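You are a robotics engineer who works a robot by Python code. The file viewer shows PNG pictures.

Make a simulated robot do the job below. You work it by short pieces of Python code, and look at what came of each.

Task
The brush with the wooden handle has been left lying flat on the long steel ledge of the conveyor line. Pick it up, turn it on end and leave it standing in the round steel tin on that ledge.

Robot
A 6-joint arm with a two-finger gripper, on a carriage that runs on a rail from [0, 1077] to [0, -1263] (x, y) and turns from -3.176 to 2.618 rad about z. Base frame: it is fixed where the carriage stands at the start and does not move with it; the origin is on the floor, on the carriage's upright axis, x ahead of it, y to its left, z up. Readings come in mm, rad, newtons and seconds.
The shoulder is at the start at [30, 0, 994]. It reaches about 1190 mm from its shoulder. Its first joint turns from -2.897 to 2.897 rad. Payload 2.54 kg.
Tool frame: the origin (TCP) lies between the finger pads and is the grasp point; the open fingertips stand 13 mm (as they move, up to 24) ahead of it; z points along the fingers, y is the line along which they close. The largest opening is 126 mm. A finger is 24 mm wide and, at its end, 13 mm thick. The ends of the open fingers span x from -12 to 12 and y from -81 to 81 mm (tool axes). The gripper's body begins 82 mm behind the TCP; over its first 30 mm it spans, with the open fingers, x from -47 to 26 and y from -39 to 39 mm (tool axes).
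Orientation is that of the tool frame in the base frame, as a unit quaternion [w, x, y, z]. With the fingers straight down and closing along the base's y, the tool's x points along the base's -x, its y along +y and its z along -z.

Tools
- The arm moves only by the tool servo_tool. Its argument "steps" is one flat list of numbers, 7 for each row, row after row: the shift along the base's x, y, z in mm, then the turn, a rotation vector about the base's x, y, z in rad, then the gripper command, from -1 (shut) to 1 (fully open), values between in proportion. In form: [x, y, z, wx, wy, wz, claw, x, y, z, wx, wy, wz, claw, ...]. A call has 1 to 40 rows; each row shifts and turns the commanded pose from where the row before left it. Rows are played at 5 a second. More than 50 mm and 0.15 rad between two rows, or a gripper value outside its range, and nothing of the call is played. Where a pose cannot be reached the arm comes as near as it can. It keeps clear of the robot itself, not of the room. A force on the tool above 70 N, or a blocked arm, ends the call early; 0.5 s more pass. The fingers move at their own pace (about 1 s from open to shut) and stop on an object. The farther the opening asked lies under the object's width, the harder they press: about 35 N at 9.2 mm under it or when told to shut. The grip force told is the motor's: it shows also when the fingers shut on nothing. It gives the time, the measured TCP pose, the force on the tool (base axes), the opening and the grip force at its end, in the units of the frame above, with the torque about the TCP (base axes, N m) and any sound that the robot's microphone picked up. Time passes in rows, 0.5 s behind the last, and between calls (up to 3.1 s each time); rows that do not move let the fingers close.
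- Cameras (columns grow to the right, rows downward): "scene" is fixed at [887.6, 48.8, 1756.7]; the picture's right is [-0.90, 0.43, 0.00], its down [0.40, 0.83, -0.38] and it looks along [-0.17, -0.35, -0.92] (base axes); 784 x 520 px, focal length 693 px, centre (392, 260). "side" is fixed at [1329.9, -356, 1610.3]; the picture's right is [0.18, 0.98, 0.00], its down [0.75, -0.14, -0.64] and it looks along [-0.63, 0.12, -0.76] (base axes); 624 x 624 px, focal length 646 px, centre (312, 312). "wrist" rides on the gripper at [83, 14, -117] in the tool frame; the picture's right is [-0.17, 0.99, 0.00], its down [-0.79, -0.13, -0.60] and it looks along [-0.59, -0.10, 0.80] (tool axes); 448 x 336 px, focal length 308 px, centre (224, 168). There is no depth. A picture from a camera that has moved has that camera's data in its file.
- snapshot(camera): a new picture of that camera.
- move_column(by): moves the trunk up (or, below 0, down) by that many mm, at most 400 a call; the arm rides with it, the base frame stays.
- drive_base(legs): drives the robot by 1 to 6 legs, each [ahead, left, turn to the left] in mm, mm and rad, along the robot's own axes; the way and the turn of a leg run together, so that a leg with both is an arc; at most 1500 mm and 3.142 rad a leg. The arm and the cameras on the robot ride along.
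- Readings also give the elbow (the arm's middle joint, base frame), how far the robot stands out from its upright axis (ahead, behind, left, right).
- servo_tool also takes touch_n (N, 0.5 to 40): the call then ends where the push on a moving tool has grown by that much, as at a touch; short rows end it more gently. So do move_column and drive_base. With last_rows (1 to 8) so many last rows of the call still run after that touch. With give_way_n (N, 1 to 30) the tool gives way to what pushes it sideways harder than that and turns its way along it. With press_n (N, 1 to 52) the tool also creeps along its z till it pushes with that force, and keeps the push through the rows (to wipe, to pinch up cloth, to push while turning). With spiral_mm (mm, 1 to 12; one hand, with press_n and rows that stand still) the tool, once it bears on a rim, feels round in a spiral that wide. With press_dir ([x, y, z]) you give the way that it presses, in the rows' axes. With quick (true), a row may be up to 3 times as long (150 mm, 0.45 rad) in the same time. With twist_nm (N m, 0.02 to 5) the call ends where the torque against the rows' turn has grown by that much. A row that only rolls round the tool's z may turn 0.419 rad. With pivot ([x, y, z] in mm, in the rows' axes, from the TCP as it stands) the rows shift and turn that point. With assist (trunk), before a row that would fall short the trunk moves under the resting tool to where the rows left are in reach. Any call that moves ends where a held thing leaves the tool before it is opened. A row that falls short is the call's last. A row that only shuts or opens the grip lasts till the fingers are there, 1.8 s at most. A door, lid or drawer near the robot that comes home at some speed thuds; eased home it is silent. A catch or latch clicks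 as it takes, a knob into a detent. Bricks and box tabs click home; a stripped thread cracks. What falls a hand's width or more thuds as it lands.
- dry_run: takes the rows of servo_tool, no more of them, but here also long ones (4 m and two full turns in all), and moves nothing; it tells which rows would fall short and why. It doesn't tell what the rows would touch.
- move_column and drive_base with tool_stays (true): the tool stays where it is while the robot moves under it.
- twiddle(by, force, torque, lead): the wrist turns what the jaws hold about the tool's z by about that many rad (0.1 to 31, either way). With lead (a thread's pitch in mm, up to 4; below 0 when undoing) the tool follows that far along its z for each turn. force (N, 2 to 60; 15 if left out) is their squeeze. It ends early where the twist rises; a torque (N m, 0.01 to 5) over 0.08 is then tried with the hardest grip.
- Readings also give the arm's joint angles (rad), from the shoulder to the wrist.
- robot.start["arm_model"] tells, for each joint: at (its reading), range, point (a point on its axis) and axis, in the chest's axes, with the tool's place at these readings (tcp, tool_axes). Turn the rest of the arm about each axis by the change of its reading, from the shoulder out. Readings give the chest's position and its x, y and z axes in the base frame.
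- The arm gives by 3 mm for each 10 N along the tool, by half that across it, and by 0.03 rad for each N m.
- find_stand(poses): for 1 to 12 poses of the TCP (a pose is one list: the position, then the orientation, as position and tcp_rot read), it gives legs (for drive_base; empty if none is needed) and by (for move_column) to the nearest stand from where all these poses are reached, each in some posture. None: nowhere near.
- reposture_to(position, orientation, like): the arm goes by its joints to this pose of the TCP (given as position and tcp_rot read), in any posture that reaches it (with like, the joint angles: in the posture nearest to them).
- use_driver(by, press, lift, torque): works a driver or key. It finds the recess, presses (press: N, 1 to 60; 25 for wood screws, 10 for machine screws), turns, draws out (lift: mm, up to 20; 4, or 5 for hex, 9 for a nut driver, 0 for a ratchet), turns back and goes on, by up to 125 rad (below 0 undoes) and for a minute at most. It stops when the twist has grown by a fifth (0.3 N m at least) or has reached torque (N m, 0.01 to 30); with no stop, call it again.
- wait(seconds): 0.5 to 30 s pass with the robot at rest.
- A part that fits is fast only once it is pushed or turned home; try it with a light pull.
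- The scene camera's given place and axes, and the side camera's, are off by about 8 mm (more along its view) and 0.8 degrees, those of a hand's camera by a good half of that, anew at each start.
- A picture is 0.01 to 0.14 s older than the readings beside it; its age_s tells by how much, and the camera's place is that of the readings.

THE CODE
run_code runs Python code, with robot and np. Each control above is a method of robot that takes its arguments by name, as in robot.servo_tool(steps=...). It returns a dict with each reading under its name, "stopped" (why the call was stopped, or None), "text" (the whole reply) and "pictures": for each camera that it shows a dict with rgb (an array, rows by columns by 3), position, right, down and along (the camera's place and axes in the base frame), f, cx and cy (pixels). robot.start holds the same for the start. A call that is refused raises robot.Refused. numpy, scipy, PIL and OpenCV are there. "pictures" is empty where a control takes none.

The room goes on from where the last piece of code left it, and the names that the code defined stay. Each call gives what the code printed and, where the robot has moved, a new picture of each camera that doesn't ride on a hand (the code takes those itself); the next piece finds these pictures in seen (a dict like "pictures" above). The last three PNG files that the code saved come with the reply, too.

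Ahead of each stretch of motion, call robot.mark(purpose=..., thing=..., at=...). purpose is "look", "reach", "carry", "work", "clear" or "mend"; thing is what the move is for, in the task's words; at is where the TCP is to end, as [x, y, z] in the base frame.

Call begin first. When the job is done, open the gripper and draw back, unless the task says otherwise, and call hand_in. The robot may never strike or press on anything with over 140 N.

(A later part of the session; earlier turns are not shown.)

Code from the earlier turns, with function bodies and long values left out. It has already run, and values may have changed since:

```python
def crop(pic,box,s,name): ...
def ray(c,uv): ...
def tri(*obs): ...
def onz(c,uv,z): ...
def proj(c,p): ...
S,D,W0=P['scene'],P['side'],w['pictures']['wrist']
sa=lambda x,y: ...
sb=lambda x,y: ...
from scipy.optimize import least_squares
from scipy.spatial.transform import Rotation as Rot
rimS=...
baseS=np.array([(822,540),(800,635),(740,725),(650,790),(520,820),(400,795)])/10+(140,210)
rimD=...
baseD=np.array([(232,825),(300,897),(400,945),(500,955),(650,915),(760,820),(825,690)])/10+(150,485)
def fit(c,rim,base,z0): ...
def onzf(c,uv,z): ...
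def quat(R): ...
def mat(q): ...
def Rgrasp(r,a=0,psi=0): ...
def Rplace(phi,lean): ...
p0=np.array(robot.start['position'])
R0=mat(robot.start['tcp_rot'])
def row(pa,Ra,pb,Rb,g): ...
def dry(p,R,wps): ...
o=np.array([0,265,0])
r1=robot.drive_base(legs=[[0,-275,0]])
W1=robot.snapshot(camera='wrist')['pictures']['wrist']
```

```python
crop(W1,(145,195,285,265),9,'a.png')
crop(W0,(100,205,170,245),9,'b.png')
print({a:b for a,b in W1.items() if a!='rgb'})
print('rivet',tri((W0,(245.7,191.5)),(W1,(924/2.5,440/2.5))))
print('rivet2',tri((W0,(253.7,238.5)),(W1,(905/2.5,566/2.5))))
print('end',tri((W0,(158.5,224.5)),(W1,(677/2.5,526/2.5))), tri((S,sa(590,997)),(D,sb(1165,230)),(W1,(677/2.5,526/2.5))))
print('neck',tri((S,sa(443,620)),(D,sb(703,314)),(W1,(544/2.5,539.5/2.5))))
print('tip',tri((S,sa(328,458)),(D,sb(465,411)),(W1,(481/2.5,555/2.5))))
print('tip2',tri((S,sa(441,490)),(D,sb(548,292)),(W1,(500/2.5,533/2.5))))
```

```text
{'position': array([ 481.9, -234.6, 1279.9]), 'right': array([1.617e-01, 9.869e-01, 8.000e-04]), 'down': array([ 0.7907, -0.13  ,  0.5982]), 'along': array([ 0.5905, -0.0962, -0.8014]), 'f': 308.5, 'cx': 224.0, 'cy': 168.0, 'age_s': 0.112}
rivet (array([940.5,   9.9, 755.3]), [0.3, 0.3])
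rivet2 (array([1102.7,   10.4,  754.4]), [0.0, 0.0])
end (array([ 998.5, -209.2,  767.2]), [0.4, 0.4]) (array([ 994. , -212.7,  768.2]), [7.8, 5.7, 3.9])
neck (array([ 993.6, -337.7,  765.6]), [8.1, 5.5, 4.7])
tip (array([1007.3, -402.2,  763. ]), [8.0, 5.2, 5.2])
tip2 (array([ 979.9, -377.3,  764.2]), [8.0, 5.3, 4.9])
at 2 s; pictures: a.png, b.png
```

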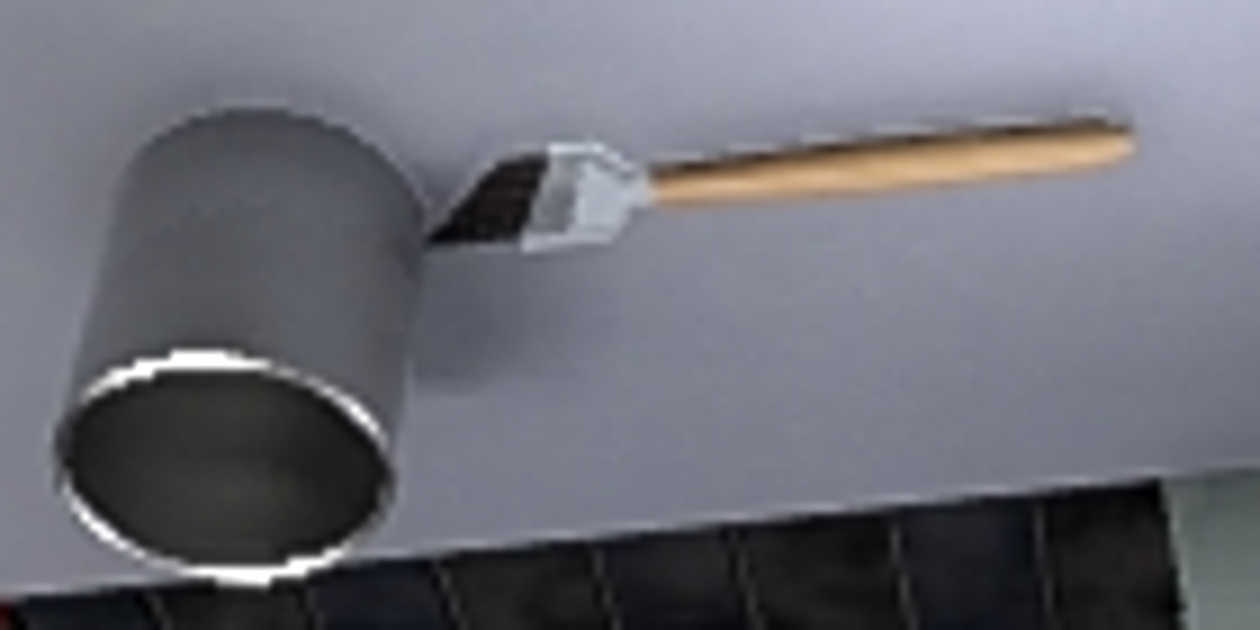

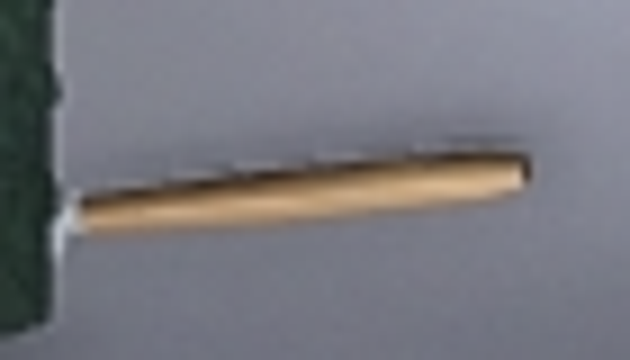

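```python
from scipy.spatial.transform import Slerp
def ease(t): return 0.35*t+0.65*(3*t*t-2*t**3)
def bez(pts,t):
    pts=[np.array(p,float) for p in pts]
    while len(pts)>1: pts=[a*(1-t)+b*t for a,b in zip(pts,pts[1:])]
    return pts[0]
def slerp(Ra,Rb,t): return Rot.from_rotvec(Rot.from_matrix(Rb@Ra.T).as_rotvec()*t).as_matrix()@Ra
def rows(p,R,wps):
    st=[]
    for q,Q,g in wps:
        st+=row(p,R,q,Q,float(g));p,R=q,Q
    a=np.array(st).reshape(-1,7)
    print('rows',len(a),'max shift',np.linalg.norm(a[:,:3],axis=1).max().round(1),'max turn',np.linalg.norm(a[:,3:6],axis=1).max().round(3))
    return st
claw=lambda mm: mm/63-1
p=np.array(r1['position']);R=mat(r1['tcp_rot']);RG=Rgrasp(6)
hov=np.array([987,-262,845.])
N=17
wps=[(bez([p,[800,-256,1100],[975,-262,960],hov],ease(i/N)),slerp(R,RG,ease(min(1,i/(N-1)))),1+(claw(36)-1)*min(1,i/(N-4))) for i in range(1,N+1)]
st=rows(p,R,wps)
d=robot.dry_run(steps=st)['text'];print(d)
if 'every row' in d:
    robot.mark(purpose='reach',thing='the brush with the wooden handle',at=list(hov))
    r2=robot.servo_tool(steps=st);print(r2['text'])
    W2=robot.snapshot(camera='wrist')['pictures']['wrist']
    crop(W2,(0,0,448,336),2.5,'a.png')
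```

```text
rows 17 max shift 46.8 max turn 0.13
every row is in reach
t: 6.0
position: [987.1, -262.7, 843.8]
tcp_rot: [0.035, 0.706, 0.707, 0.037]
wrist_force: [-0.2, -0.3, 1.1]
ft_torque: [-0.03, 0.0, 0.0]
opening: 34.5
grasp_force: 0.0
joint angles: [-0.007, 1.246, 0.0, 1.709, 0.002, 1.47, 1.581]
elbow: [456.3, -270.7, 1134.7]
joints allow a turn about the tool's z of: [1.396, -4.538]
trunk travel left (down, up): [-214.0, 276.0]
robot x, y, heading: [-2.2, -276.8, 0.006]
stands out: [1032.0, 238.0, 1583.0, 1218.0]
chest position: [0.0, -274.4, 993.3]
chest axes: [[1.0, 0.0043, 0.0], [-0.0043, 1.0, 0.0], [0.0, 0.0, 1.0]]
at 6 s; pictures: scene, side, a.png
```

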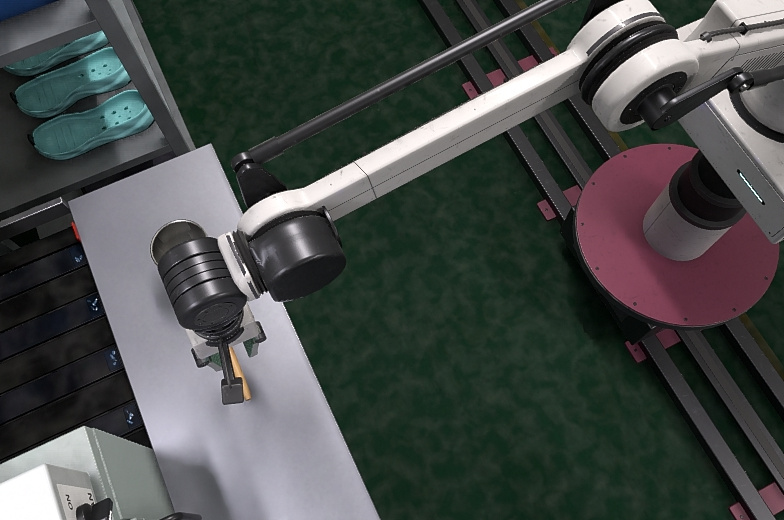

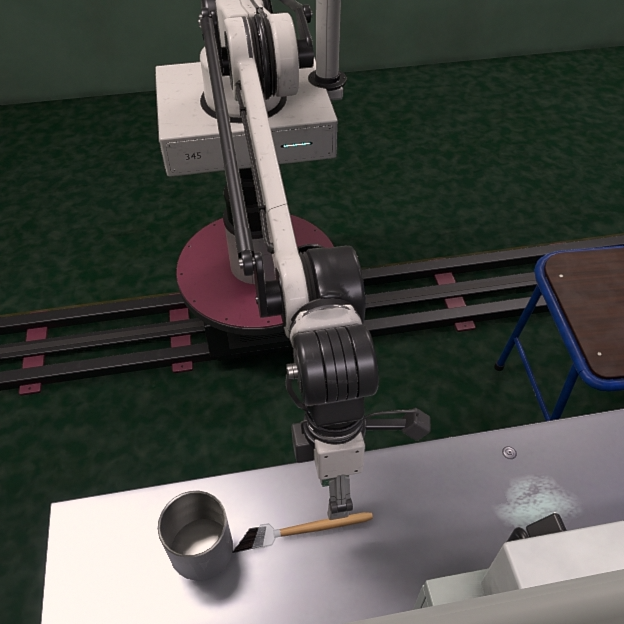

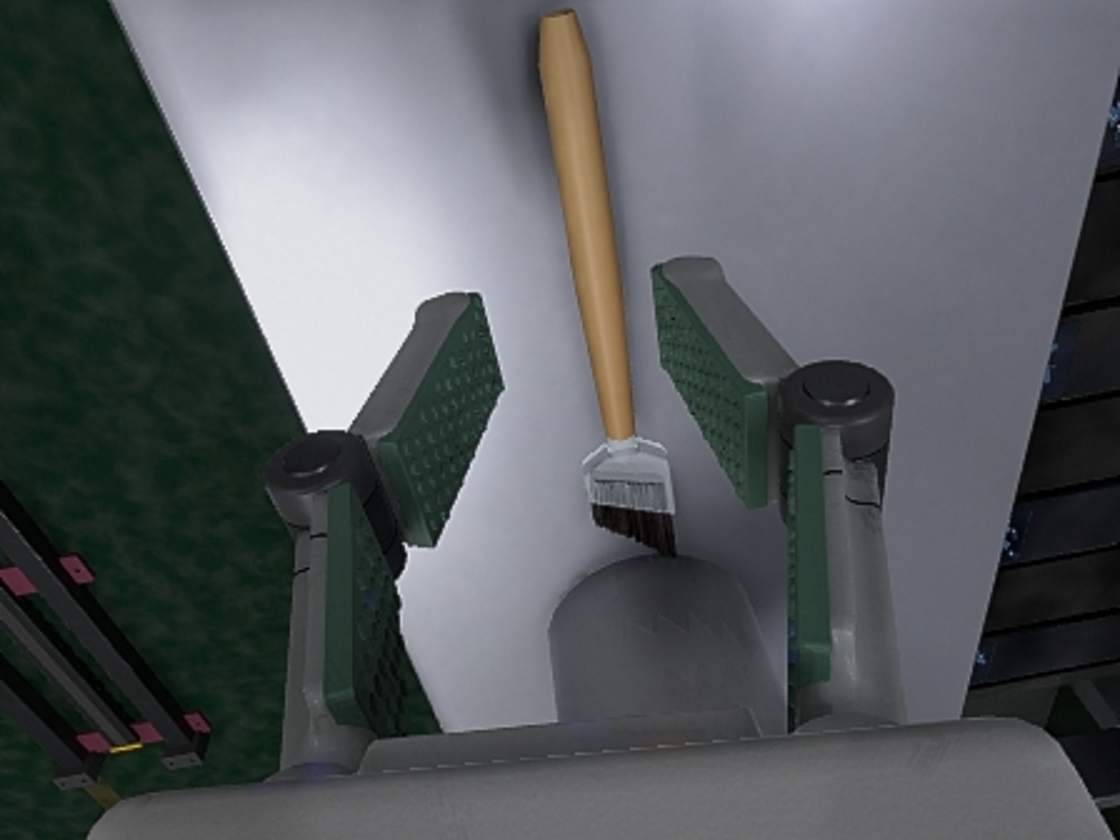

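```python
p2=np.array(r2['position']);R2=mat(r2['tcp_rot'])
def intool(c,p,R):
    d=dict(c);d['position']=R.T@(np.array(c['position'])-p)
    for k in('right','down','along'): d[k]=R.T@np.array(c[k])
    return d
WT=intool(W2,p2,R2);print({a:np.round(b,3) for a,b in WT.items() if a!='rgb'})
def onx(c,uv,x):
    o,d=ray(c,uv);return (o+d*(x-o[0])/d[0]).round(1)
for nm,uv,x in [('Ltip n',(481,295),11),('Ltip f',(504,388),-11),('Rtip n',(651,268),11),('Rtip f',(661,362),-11),('Lb n',(397,445),11),('Lb f',(434,545),-11),('Rb n',(745,397),11),('Rb f',(749,507),-11)]:
    print(nm,onx(WT,np.array(uv)/2.5,x))
w2=lambda x,y:(x/2.5,y/2.5)
w1=lambda x,y:(145+x/9,195+y/9)
print('end',tri((W2,w2(558,14)),(W1,w1(1133,138))))
print('neck',tri((W2,w2(621,436)),(W1,w1(652,186))))
print('tip',tri((W2,w2(676,556)),(W1,w1(424,243))))
print('tip2',tri((W2,w2(596,522)),(W1,w1(500,160))))
crop(W2,(215,160,295,240),11,'a.png');crop(W2,(190,0,270,80),11,'b.png')
crop(seen['side'],(280,400,440,540),7,'c.png')
S2,D2=seen['scene'],seen['side']
```

```text
{'position': array([  83.521,   15.355, -117.519]), 'right': array([-0.167,  0.986,  0.   ]), 'down': array([-0.791, -0.134, -0.598]), 'along': array([-0.589, -0.1  ,  0.802]), 'f': np.float64(308.5), 'cx': np.float64(224.0), 'cy': np.float64(168.0), 'age_s': np.float64(0.109)}
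Ltip n [ 11.  -14.   29.3]
Ltip f [-11.  -13.5  26. ]
Rtip n [11.  22.2 29.7]
Rtip f [-11.   22.   27.6]
Lb n [ 11.  -23.8 -19.6]
Lb f [-11.  -23.4 -21. ]
Rb n [ 11.   32.2 -19.4]
Rb f [-11.   31.9 -21. ]
end (array([1004.9, -209.4,  760.4]), [0.8, 0.8])
neck (array([1004.1, -336.5,  759.3]), [1.4, 1.4])
tip (array([1018.2, -401.5,  756.6]), [1.2, 1.2])
tip2 (array([ 990.4, -374.9,  757.1]), [1.5, 1.5])
at 6 s; pictures: a.png, b.png, c.png
```

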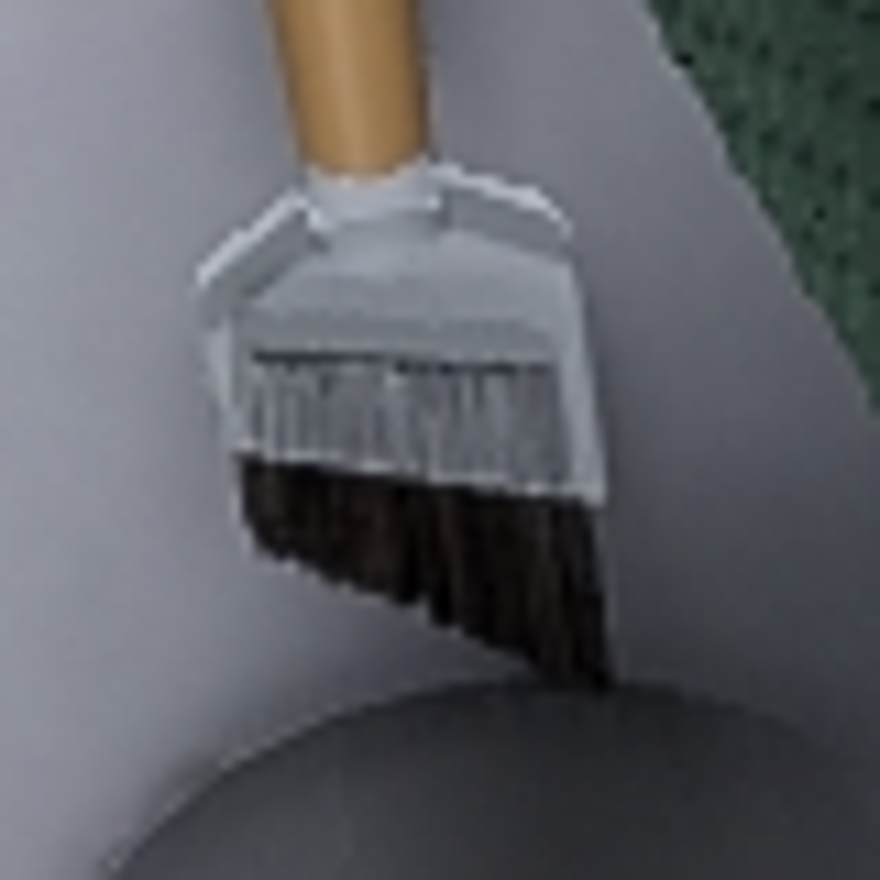

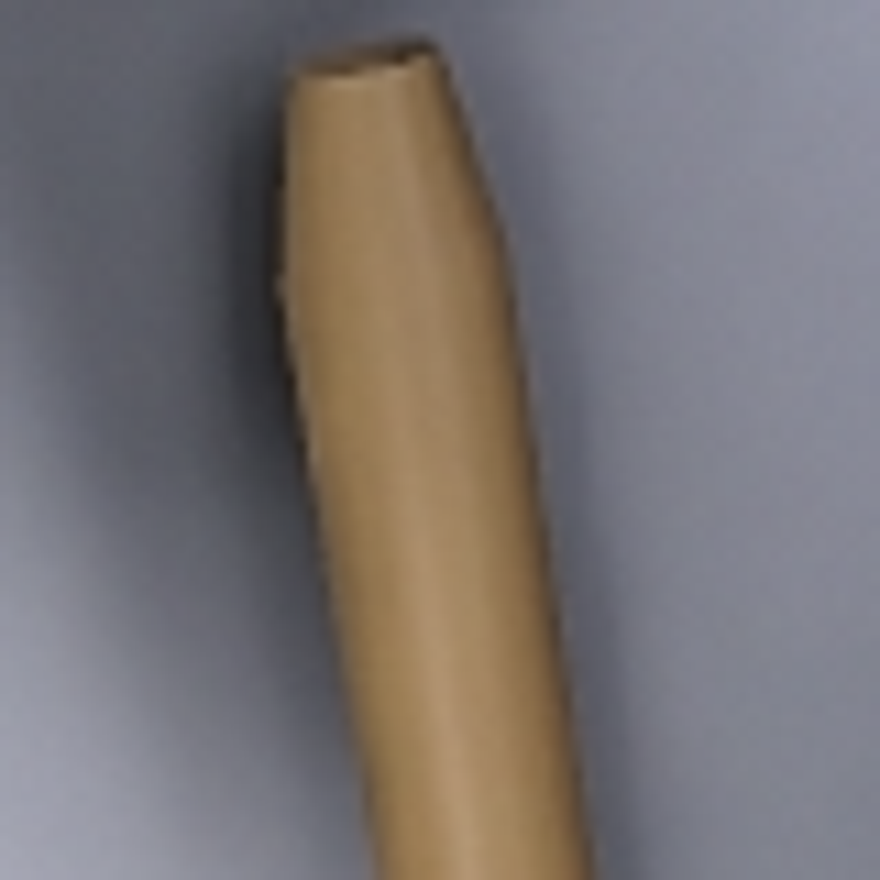

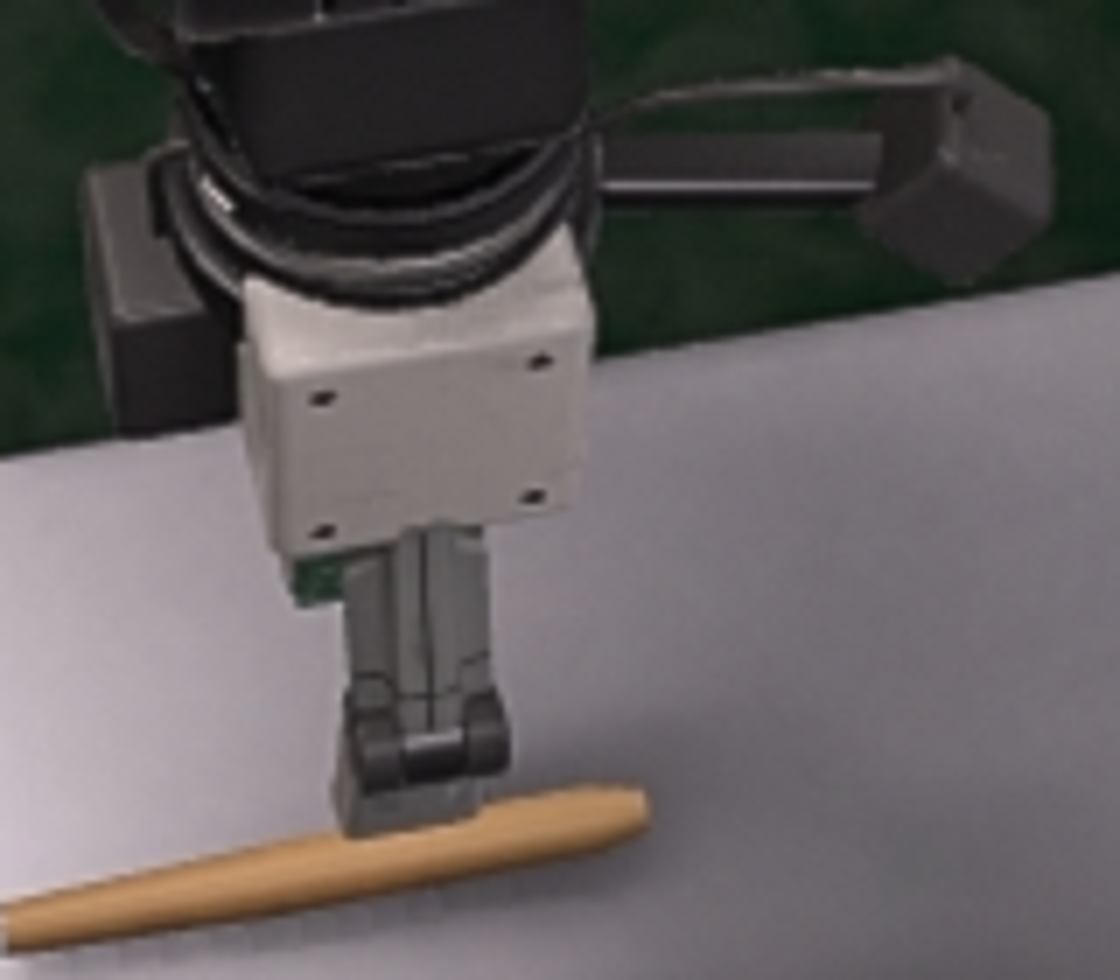

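```python
def adj(c,x,Rt=np.eye(3)):
    d=dict(c);d['position']=np.array(c['position'])+Rt@x[:3];Q=Rot.from_rotvec(Rt@x[3:6]*0.001).as_matrix()
    for k in('right','down','along'): d[k]=Q@np.array(c[k])
    return d
R1=mat(r1['tcp_rot'])
z2a=lambda x,y:(215+x/11,160+y/11)
obs={'end':[('S',sa(590,997)),('D',sb(1165,230)),('W0',(100+530/9,205+171/9)),('W1',w1(1133,138)),('W2',(190+367/11,58/11))],
'neck':[('S',sa(443,620)),('D',sb(703,314)),('W0',(100+80/9,205+217/9)),('W1',w1(652,186)),('W2',z2a(367,160))],
'tip':[('S',sa(328,458)),('D',sb(465,411)),('W1',w1(424,243)),('W2',z2a(608,688))],
'tip2':[('S',sa(441,490)),('D',sb(548,292)),('W1',w1(500,160)),('W2',z2a(255,545))],
'riv':[('W0',(245.7,191.5)),('W1',(924/2.5,440/2.5)),('D',(509.3,452.3))],
'riv2':[('W0',(253.7,238.5)),('W1',(905/2.5,566/2.5))],
'corner':[('S',(211,144)),('D',(51,503))]}
names=list(obs)
fing=[((481,295),1,-1,0),((504,388),-1,-1,0),((651,268),1,1,0),((661,362),-1,1,0),((397,445),1,-1,1),((434,545),-1,-1,1),((745,397),1,1,1),((749,507),-1,1,1)]
near=[('S',(378,518)),('S',(211,144)),('D',(620,410)),('D',(51,503)),('W2',w2(110,0)),('W2',w2(306,430)),('W1',w2(270,488)),('W1',w2(930,403))]
far=[('S',(68,201.5)),('S',(174,515)),('W2',w2(1119,68)),('W2',w2(966,712)),('W1',w2(300,659)),('W1',w2(690,620))]
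rimW1=[w1(*u) for u in [(57,445),(100,377),(200,351),(320,388),(393,490),(350,560),(255,584),(130,552),(75,505)]]
baseW1=[w1(*u) for u in [(135,160),(190,117),(255,108),(330,122),(400,172)]]
baseW2=[z2a(*u) for u in [(110,872),(200,778),(350,710),(520,682),(700,695),(870,750)]]
def cams(x): return {'S':adj(S,x[6:12]),'D':adj(D,x[12:18]),'W0':adj(W0,x[:6],R0),'W1':adj(W1,x[:6],R1),'W2':adj(W2,x[:6],R2),'WT':adj(WT,x[:6])}
def res(x):
    C=cams(x);pts=x[18:18+3*len(names)].reshape(-1,3);e=x[18+3*len(names):]
    hw,y0,z0,y1,z1,zl,xn,xf,tx,ty,tr,th=e
    r=list(x[:3]/3)+list(x[3:6]/6)+list(x[6:9]/6)+list(x[9:12]/10)+list(x[12:15]/6)+list(x[15:18]/10)
    for n,pt in zip(names,pts):
        for c,uv in obs[n]: r+=list((proj(C[c],pt)-uv)/(1.2 if c=='W2' else .6))
    for uv,sx,sy,k in fing: r+=list((proj(C['WT'],[sx*hw,sy*(y1 if k else y0),z1 if k else z0])-np.array(uv)/2.5)/1.5)
    r+=[(hw-11.5)/.5,(y0-17.25)/.7,(z0-23)/1.5]
    for n in('riv','riv2','corner'): r.append((pts[names.index(n)][2]-zl)/1)
    for L,xx in((near,xn),(far,xf)):
        for c,uv in L: r.append((onzf(C[c],uv,zl)[0]-xx)/1.5)
    for c,L,z in(('S',rimS,zl+th),('D',rimD,zl+th),('W1',rimW1,zl+th),('S',baseS,zl),('D',baseD,zl),('W1',baseW1,zl),('W2',baseW2,zl)):
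        for uv in L: r.append((np.linalg.norm(onzf(C[c],uv,z)[:2]-[tx,ty])-tr)/1.5)
    return np.array(r)
C0=cams(np.zeros(18))
x0=np.r_[np.zeros(18),np.concatenate([tri(*[(C0[c],uv) for c,uv in obs[n]])[0] for n in names]),11.5,17,23,28,-20,753,895,1140,997,-445,42,84]
sol=least_squares(res,x0);X=sol.x
sd=np.sqrt(np.diag(np.linalg.inv(sol.jac.T@sol.jac)))
print('rms',np.sqrt(np.mean(sol.fun**2)));print(X[:18].reshape(3,6).round(1))
PT=dict(zip(names,X[18:39].reshape(-1,3)))
for n in names: print(n,PT[n].round(1))
print(X[39:].round(1));print(sd[39:].round(1),sd[18:21].round(1))
CC=cams(X)
for y in (60,160,240,320,420):
    rowp=np.asarray(W2['rgb'])[int(y/2.5)].astype(float);m=np.where((rowp[:,0]-rowp[:,2]>20)&(np.arange(448)>200)&(np.arange(448)<260))[0]
    a,b=onz(CC['W2'],(m[0],int(y/2.5)+.5),PT['end'][2]),onz(CC['W2'],(m[-1]+1,int(y/2.5)+.5),PT['end'][2]);print((a+b)/2,(b-a)[0].round(1))
```

```text
rms 0.499254170835249
[[-2.5 -4.8 -1.2 -1.6  2.1 -2.1]
 [ 5.   1.7  1.1  4.1 -8.   0.3]
 [ 0.4  1.8 -5.6  0.8  0.3  3.7]]
end [1000.6 -211.6  765.7]
neck [1000.3 -337.3  763.3]
tip [1014.1 -401.7  760.5]
tip2 [ 986.6 -376.5  761. ]
riv [939.7   6.5 757.9]
riv2 [1100.1    7.1  757.7]
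corner [ 902.4 -640.6  757.9]
[  11.4   17.4   23.1   27.   -24.1  757.9  901.7 1147.5 1001.1 -441.6
   41.4   84.7]
[0.3 0.4 1.4 0.5 1.5 2.2 0.7 1.  0.6 1.1 0.2 0.7] [0.6 1.  2.4]
[1000.25 -221.8   765.7 ] 11.7
[1000.25 -245.75  765.7 ] 12.7
[1000.   -267.75  765.7 ] 12.8
[1000.15 -292.85  765.7 ] 12.3
[1000.15 -329.6   765.7 ] 10.3
at 6 s; pictures: none, as the robot has not moved
```

```python
pre=np.array([998,-263,795.])
robot.mark(purpose='reach',thing='the brush with the wooden handle',at=[998,-263,785])
N=5
wps=[(bez([hov,[996,-263,820],pre],ease(i/N)),RG,claw(29)) for i in range(1,N+1)]
r3=robot.servo_tool(steps=rows(hov,RG,wps));print(r3['text'])
W3=robot.snapshot(camera='wrist')['pictures']['wrist']
crop(W3,(0,0,448,336),2.5,'a.png')
```

```text
rows 5 max shift 13.4 max turn 0.0
t: 7.5
position: [997.4, -264.0, 795.4]
tcp_rot: [0.035, 0.706, 0.707, 0.037]
wrist_force: [-0.6, -0.5, -0.1]
ft_torque: [0.0, 0.0, 0.0]
opening: 27.3
grasp_force: 0.1
joint angles: [-0.007, 1.342, 0.0, 1.73, 0.002, 1.47, 1.581]
elbow: [466.0, -270.8, 1093.8]
joints allow a turn about the tool's z of: [1.396, -4.538]
trunk travel left (down, up): [-214.0, 276.0]
robot x, y, heading: [-2.2, -276.8, 0.006]
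stands out: [1040.0, 238.0, 1583.0, 1218.0]
chest position: [0.0, -274.4, 993.3]
chest axes: [[1.0, 0.0043, -0.0001], [-0.0043, 1.0, 0.0], [0.0001, 0.0, 1.0]]
at 8 s; pictures: scene, side, a.png
```

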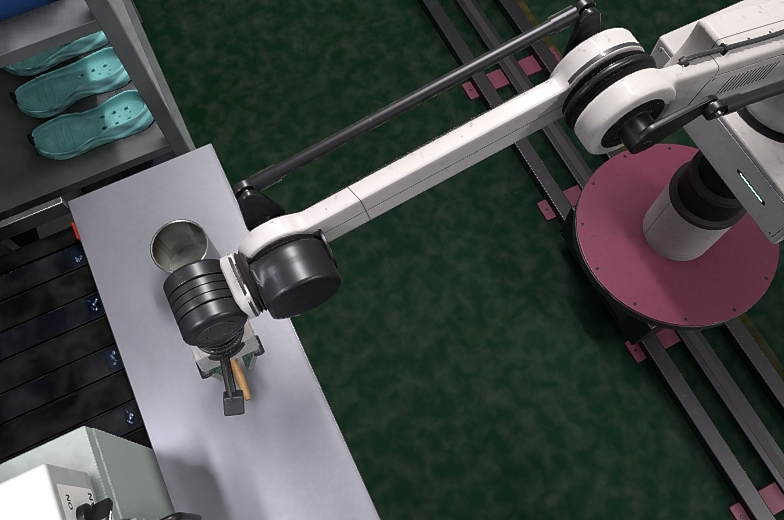

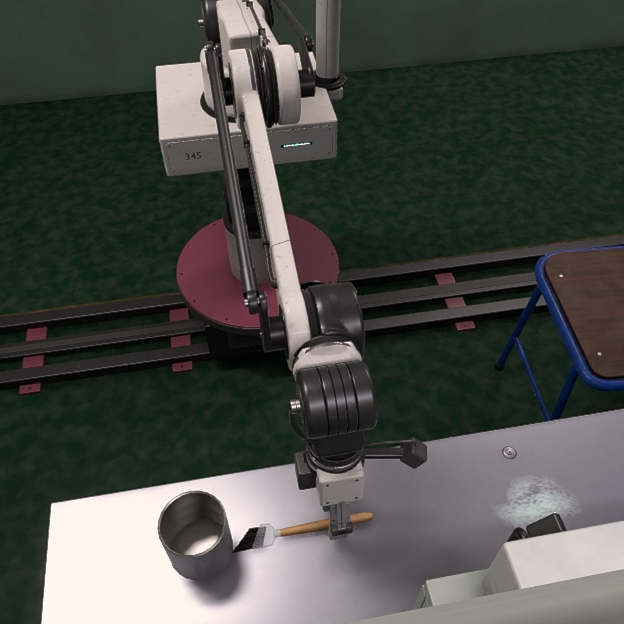

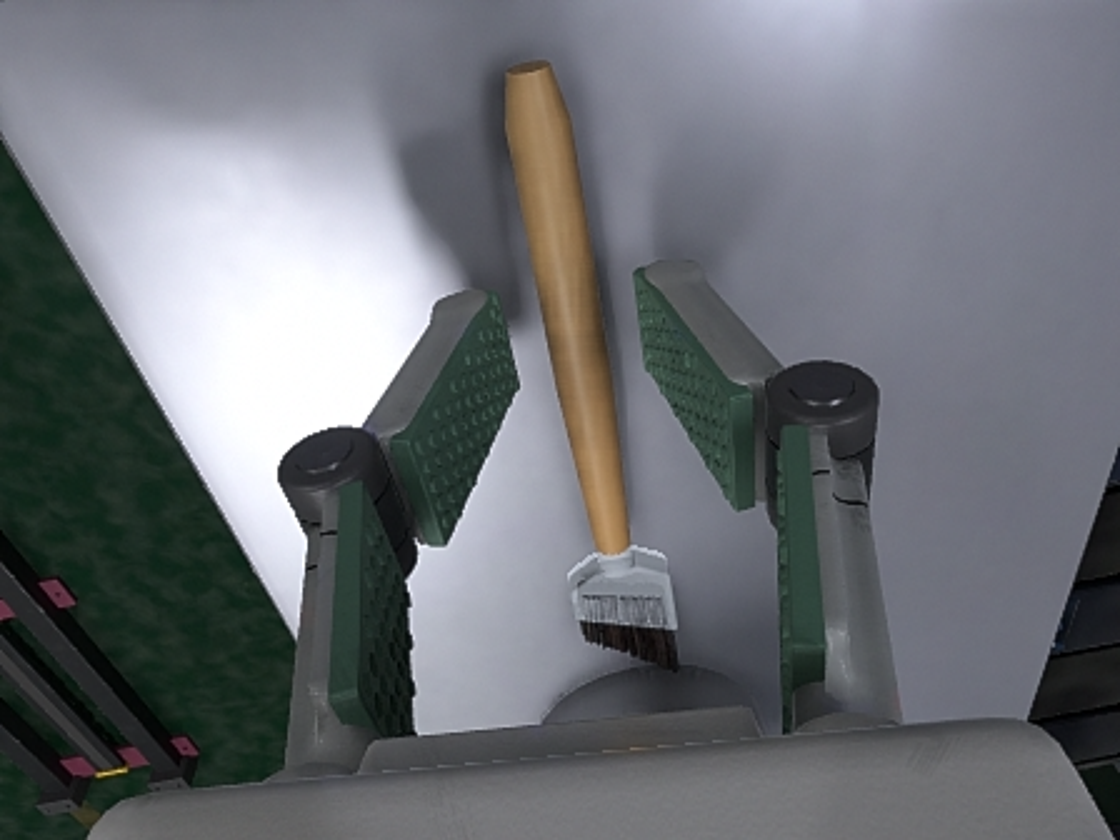

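```python
robot.mark(purpose='reach',thing='the brush with the wooden handle',at=[998,-263,784])
g=claw(29)
st=[]
for dz in [2.5,2.5,2]+[1]*10: st+=[0,0,-dz,0,0,0,g]
r4=robot.servo_tool(steps=st,touch_n=3);print(r4['text'])
W4=robot.snapshot(camera='wrist')['pictures']['wrist']
crop(W4,(0,0,448,336),2.5,'a.png')
```

```text
t: 9.7
position: [997.1, -264.5, 784.5]
tcp_rot: [0.035, 0.706, 0.707, 0.037]
wrist_force: [-0.4, 0.0, 1.0]
ft_torque: [0.01, -0.02, 0.0]
opening: 27.3
grasp_force: 0.3
joint angles: [-0.007, 1.347, 0.0, 1.747, 0.0, 1.47, 1.581]
elbow: [462.7, -268.4, 1091.4]
joints allow a turn about the tool's z of: [1.396, -4.538]
trunk travel left (down, up): [-214.0, 276.0]
robot x, y, heading: [-2.2, -276.8, 0.006]
stands out: [1039.0, 238.0, 1583.0, 1218.0]
chest position: [1.8, -275.4, 995.2]
chest axes: [[1.0, 0.0043, 0.0], [-0.0043, 1.0, 0.0], [0.0, 0.0, 1.0]]
stopped in row 8: the force on the tool changed by as much as was asked; the commanded pose now lies on the row's line, as far along as the tool got
at 10 s; pictures: scene, side, a.png
```

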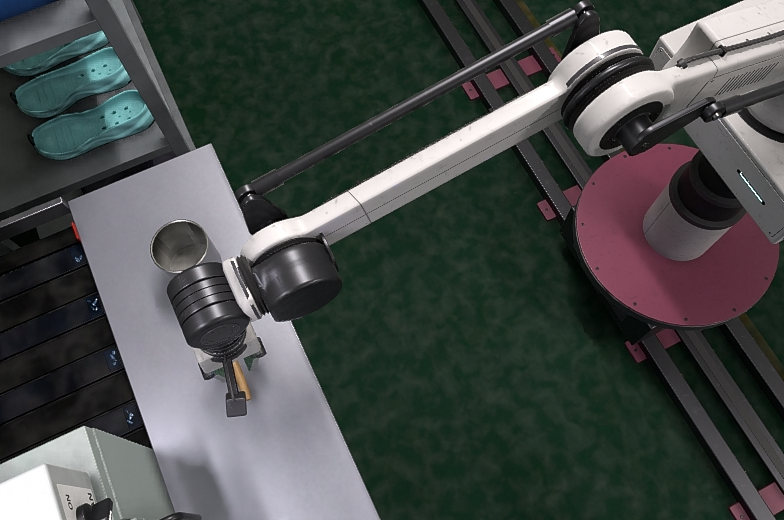

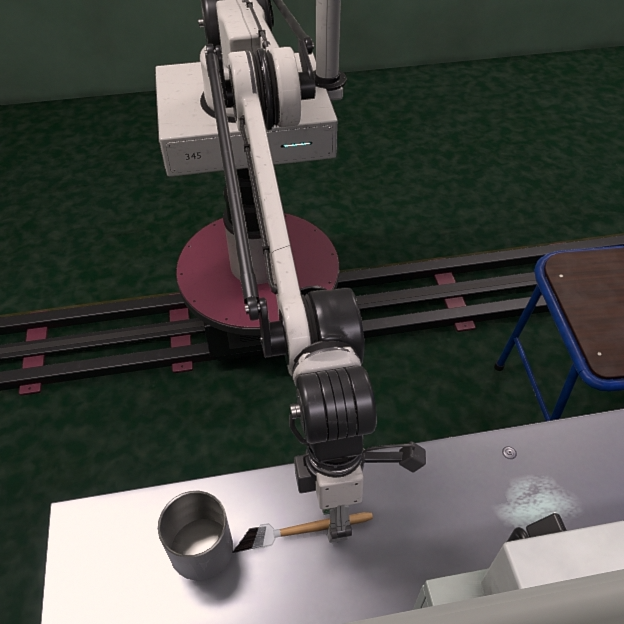

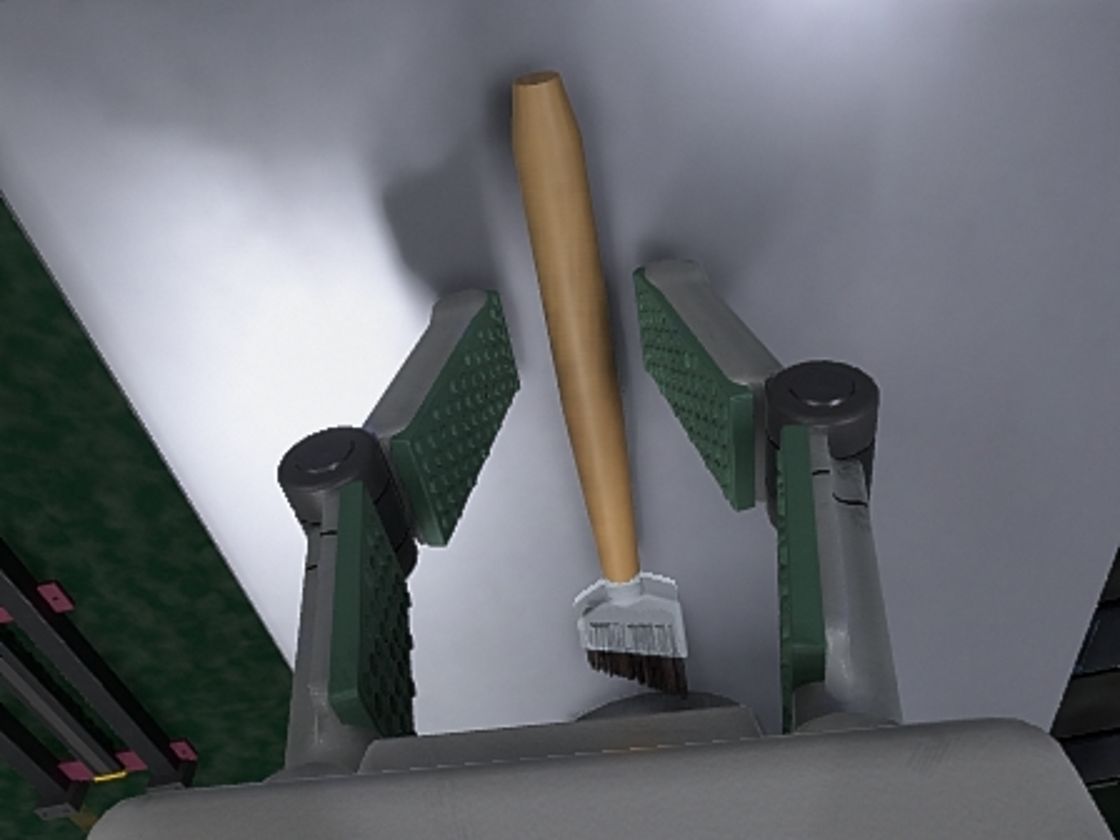

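```python
robot.mark(purpose='reach',thing='the brush with the wooden handle',at=[998,-264,785])
st=[0.5,0,0.2,0,0,0,claw(21), 0.5,0,0,0,0,0,claw(14), 0,0,0,0,0,0,claw(5), 0,0,0,0,0,0,claw(5)]
r5=robot.servo_tool(steps=st);print(r5['text'])
W5=robot.snapshot(camera='wrist')['pictures']['wrist']
crop(W5,(0,0,448,336),2.5,'a.png')
```

```text
t: 11.0
position: [999.0, -263.9, 786.0]
tcp_rot: [0.035, 0.706, 0.707, 0.037]
wrist_force: [0.3, 0.7, 0.4]
mean force: [0.16, 0.27, 0.05]
ft_torque: [0.0, 0.0, 0.0]
opening: 12.2
grasp_force: 28.8
joint angles: [-0.007, 1.356, 0.0, 1.738, 0.0, 1.47, 1.581]
elbow: [464.6, -272.8, 1089.1]
joints allow a turn about the tool's z of: [1.396, -4.538]
trunk travel left (down, up): [-214.0, 276.0]
robot x, y, heading: [-2.2, -276.9, 0.006]
stands out: [1036.0, 238.0, 1583.0, 1218.0]
chest position: [1.8, -275.4, 995.2]
chest axes: [[1.0, 0.0043, 0.0], [-0.0043, 1.0, 0.0], [0.0, 0.0, 1.0]]
at 11 s; pictures: scene, side, a.png
```

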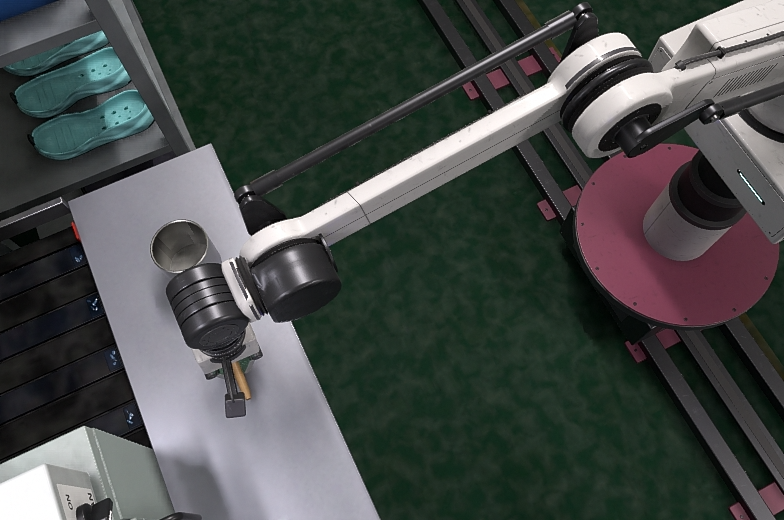

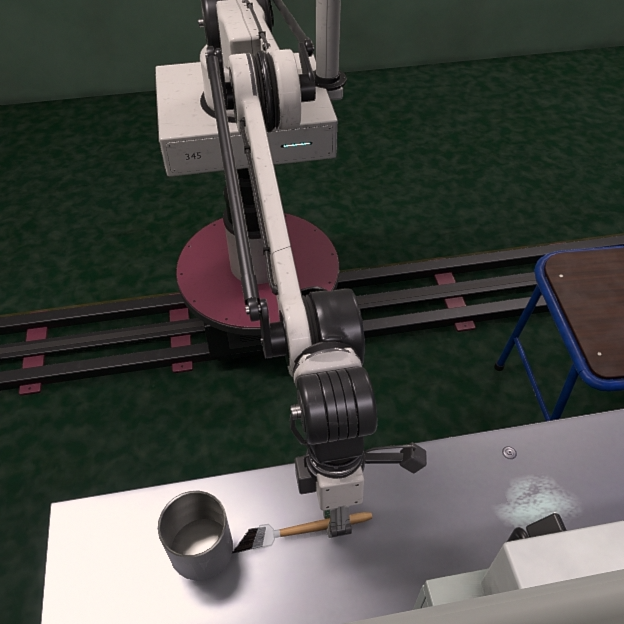

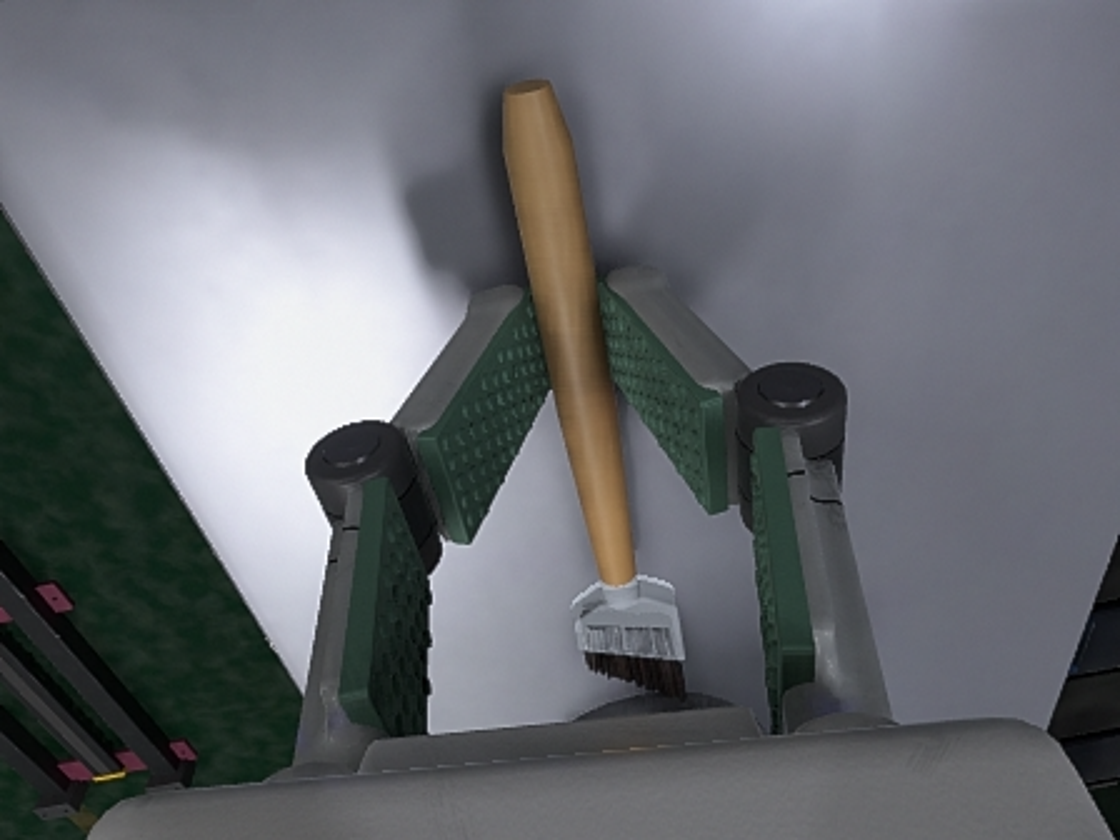

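```python
pg=np.array([998.6,-263.7,785.2]);G=claw(5)
up=np.array([990,-252,835.])
robot.mark(purpose='carry',thing='the brush with the wooden handle',at=list(up))
N=5
wps=[(bez([pg,pg+[-1,7,18],up],ease(i/N)),RG,G) for i in range(1,N+1)]
r6=robot.servo_tool(steps=rows(pg,RG,wps));print(r6['text'])
W6=robot.snapshot(camera='wrist')['pictures']['wrist']
crop(W6,(0,0,448,336),2.5,'a.png')
print('rack foot',onz(CC['W1'],w2(275,243),0))
```

```text
rows 5 max shift 13.6 max turn 0.0
t: 12.5
position: [988.8, -251.6, 835.1]
tcp_rot: [0.035, 0.706, 0.707, 0.037]
wrist_force: [-0.1, 0.4, 0.3]
ft_torque: [-0.01, -0.01, 0.0]
opening: 12.2
grasp_force: 28.7
joint angles: [-0.021, 1.264, 0.0, 1.714, -0.002, 1.47, 1.595]
elbow: [458.0, -264.5, 1128.8]
joints allow a turn about the tool's z of: [1.396, -4.538]
trunk travel left (down, up): [-214.0, 276.0]
robot x, y, heading: [-2.2, -276.8, 0.006]
stands out: [1027.0, 238.0, 1583.0, 1218.0]
chest position: [1.8, -275.4, 995.2]
chest axes: [[1.0, 0.0043, 0.0], [-0.0043, 1.0, 0.0], [0.0, 0.0, 1.0]]
rack foot [ 958.8 -823.6    0. ]
at 12 s; pictures: scene, side, a.png
```

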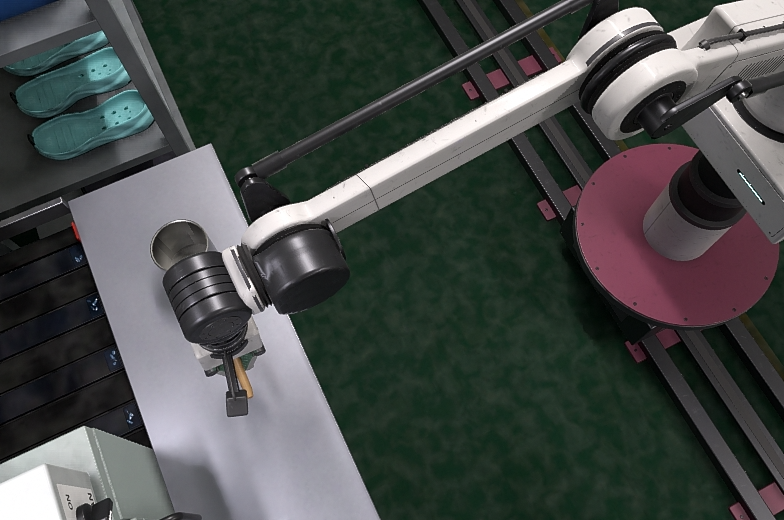

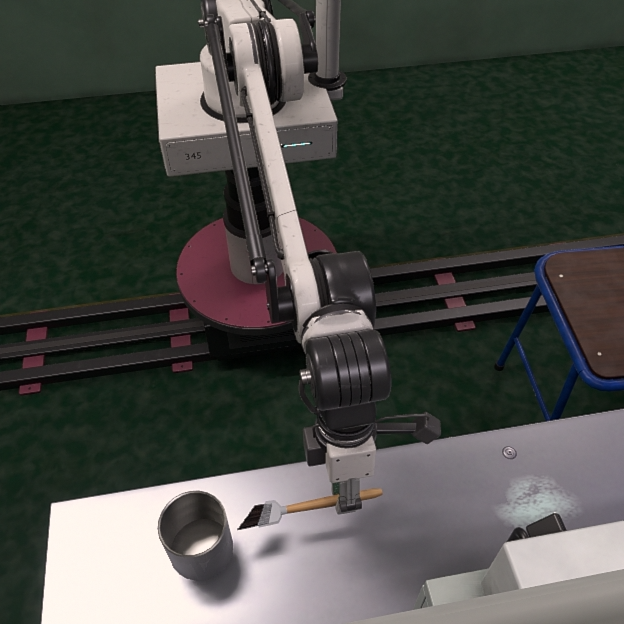

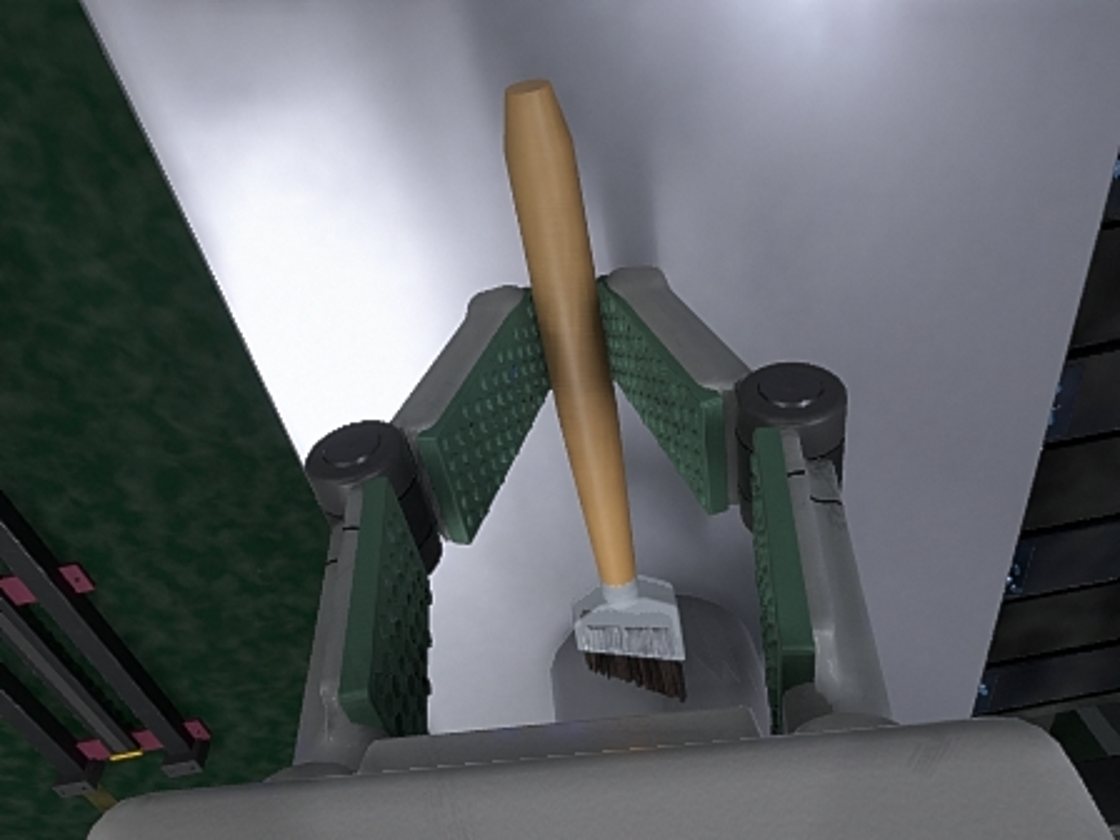

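```python
BT={n:RG.T@(PT[n]-pg) for n in('end','neck','tip','tip2')}
for n in BT: print(n,BT[n].round(1),(proj(CC['WT'],BT[n])*2.5).round(0))
tin=X[47:49].copy();zl=X[44];zr=zl+X[50];print(tin,zl,zr)
phi=35
RA=Rplace(phi,8)
ydir=np.array([np.sin(np.radians(phi)),-np.cos(np.radians(phi)),0])
tipA=np.r_[tin,zr+22]+ydir*11
t0=up+RG@BT['tip']
N=22;wps=[]
for i in range(1,N+1):
    s=ease(i/N)
    tp=bez([t0,t0+[-5,6,85],t0+[-4,-5,95],tipA+[0,3,45],tipA],i/N*0.5+0.5*s)
    Q=slerp(RG,RA,ease(np.clip((i-1)/(N-1),0,1)))
    q=tp-Q@BT['tip'];wps.append((q,Q,G))
    print(i,tp.round(0),q.round(0),(q-236*Q[:,2]).round(0),round(np.linalg.norm(tp[:2]-tin)))
stA=rows(up,RG,wps);pA=wps[-1][0]
print(robot.dry_run(steps=stA)['text'])
```

```text
end [52.1 -0.  19.6] [526.  73.]
neck [-73.6  -0.6  22. ] [614. 571.]
tip [-138.    12.8   26.2] [680. 694.]
tip2 [-112.8  -14.5   22.9] [584. 663.]
[1001.09889095 -441.56908942] 757.899343146066 842.6393192318378
1 [1005. -389.  821.] [ 989. -251.  846.] [ 965. -251. 1080.] 52
2 [1004. -389.  832.] [ 990. -251.  860.] [ 962. -258. 1094.] 53
3 [1004. -389.  842.] [ 991. -252.  876.] [ 957. -268. 1109.] 53
4 [1003. -389.  852.] [ 992. -254.  892.] [ 952. -281. 1123.] 53
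5 [1003. -390.  862.] [ 994. -257.  909.] [ 945. -296. 1137.] 52
6 [1003. -391.  870.] [ 995. -262.  926.] [ 937. -314. 1149.] 50
7 [1003. -393.  877.] [ 996. -268.  943.] [ 928. -335. 1158.] 48
8 [1003. -396.  884.] [ 997. -277.  958.] [ 917. -357. 1165.] 45
9 [1003. -400.  889.] [ 998. -286.  973.] [ 906. -381. 1168.] 42
10 [1003. -404.  893.] [ 998. -298.  986.] [ 894. -405. 1168.] 38
11 [1003. -409.  895.] [ 997. -311.  997.] [ 881. -430. 1165.] 33
12 [1004. -414.  897.] [ 996. -325. 1007.] [ 867. -453. 1157.] 28
13 [1004. -419.  898.] [ 994. -340. 1014.] [ 854. -476. 1147.] 23
14 [1005. -425.  897.] [ 992. -355. 1019.] [ 841. -497. 1134.] 17
15 [1005. -430.  896.] [ 989. -370. 1022.] [ 829. -515. 1118.] 12
16 [1006. -435.  893.] [ 985. -385. 1023.] [ 817. -531. 1100.] 8
17 [1006. -439.  890.] [ 982. -398. 1022.] [ 807. -545. 1082.] 6
18 [1007. -443.  886.] [ 979. -410. 1020.] [ 798. -555. 1063.] 6
19 [1007. -446.  881.] [ 975. -421. 1016.] [ 790. -563. 1045.] 8
20 [1007. -448.  876.] [ 972. -429. 1011.] [ 783. -569. 1028.] 9
21 [1007. -450.  870.] [ 970. -435. 1005.] [ 778. -573. 1012.] 10
22 [1007. -451.  865.] [ 968. -439.  999.] [ 774. -575.  999.] 11
rows 22 max shift 17.6 max turn 0.106
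every row is in reach
at 12 s; pictures: scene, side
```

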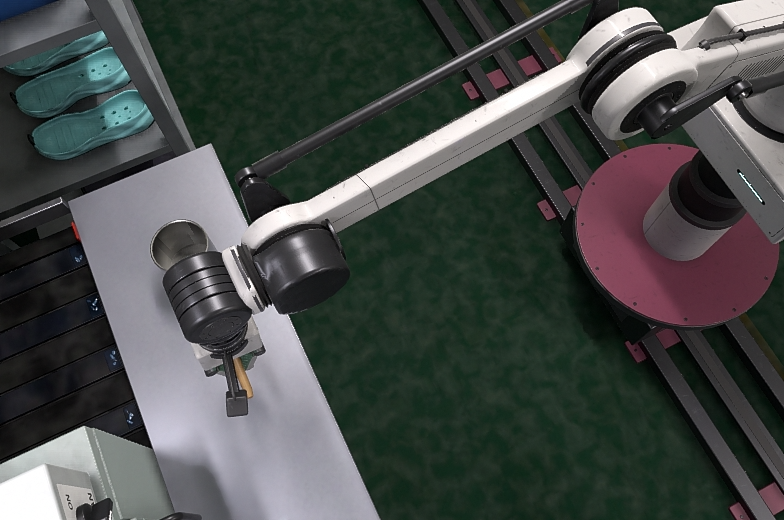

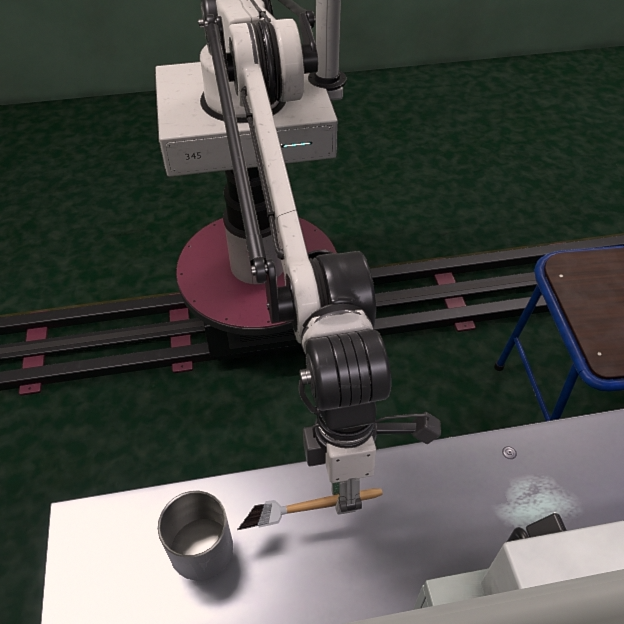

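```python
robot.mark(purpose='carry',thing='the brush with the wooden handle',at=[float(v) for v in pA])
r7=robot.servo_tool(steps=stA);print(r7['text'])
W7=robot.snapshot(camera='wrist')['pictures']['wrist']
crop(W7,(0,0,448,336),2.5,'a.png')
```

```text
t: 17.5
position: [967.7, -438.5, 999.7]
tcp_rot: [-0.164, 0.658, 0.259, 0.687]
wrist_force: [-0.4, 0.1, 0.2]
ft_torque: [0.01, 0.0, -0.05]
opening: 12.2
grasp_force: 28.1
joint angles: [0.387, 0.972, 0.0, 2.206, 1.569, 0.993, 1.433]
elbow: [371.2, -412.1, 1244.3]
joints allow a turn about the tool's z of: [1.571, -4.363]
trunk travel left (down, up): [-214.0, 276.0]
robot x, y, heading: [-2.2, -276.9, 0.006]
stands out: [996.0, 238.0, 1583.0, 1218.0]
chest position: [1.9, -275.4, 995.2]
chest axes: [[1.0, 0.0043, -0.0001], [-0.0043, 1.0, 0.0], [0.0001, 0.0, 1.0]]
at 17 s; pictures: scene, side, a.png
```

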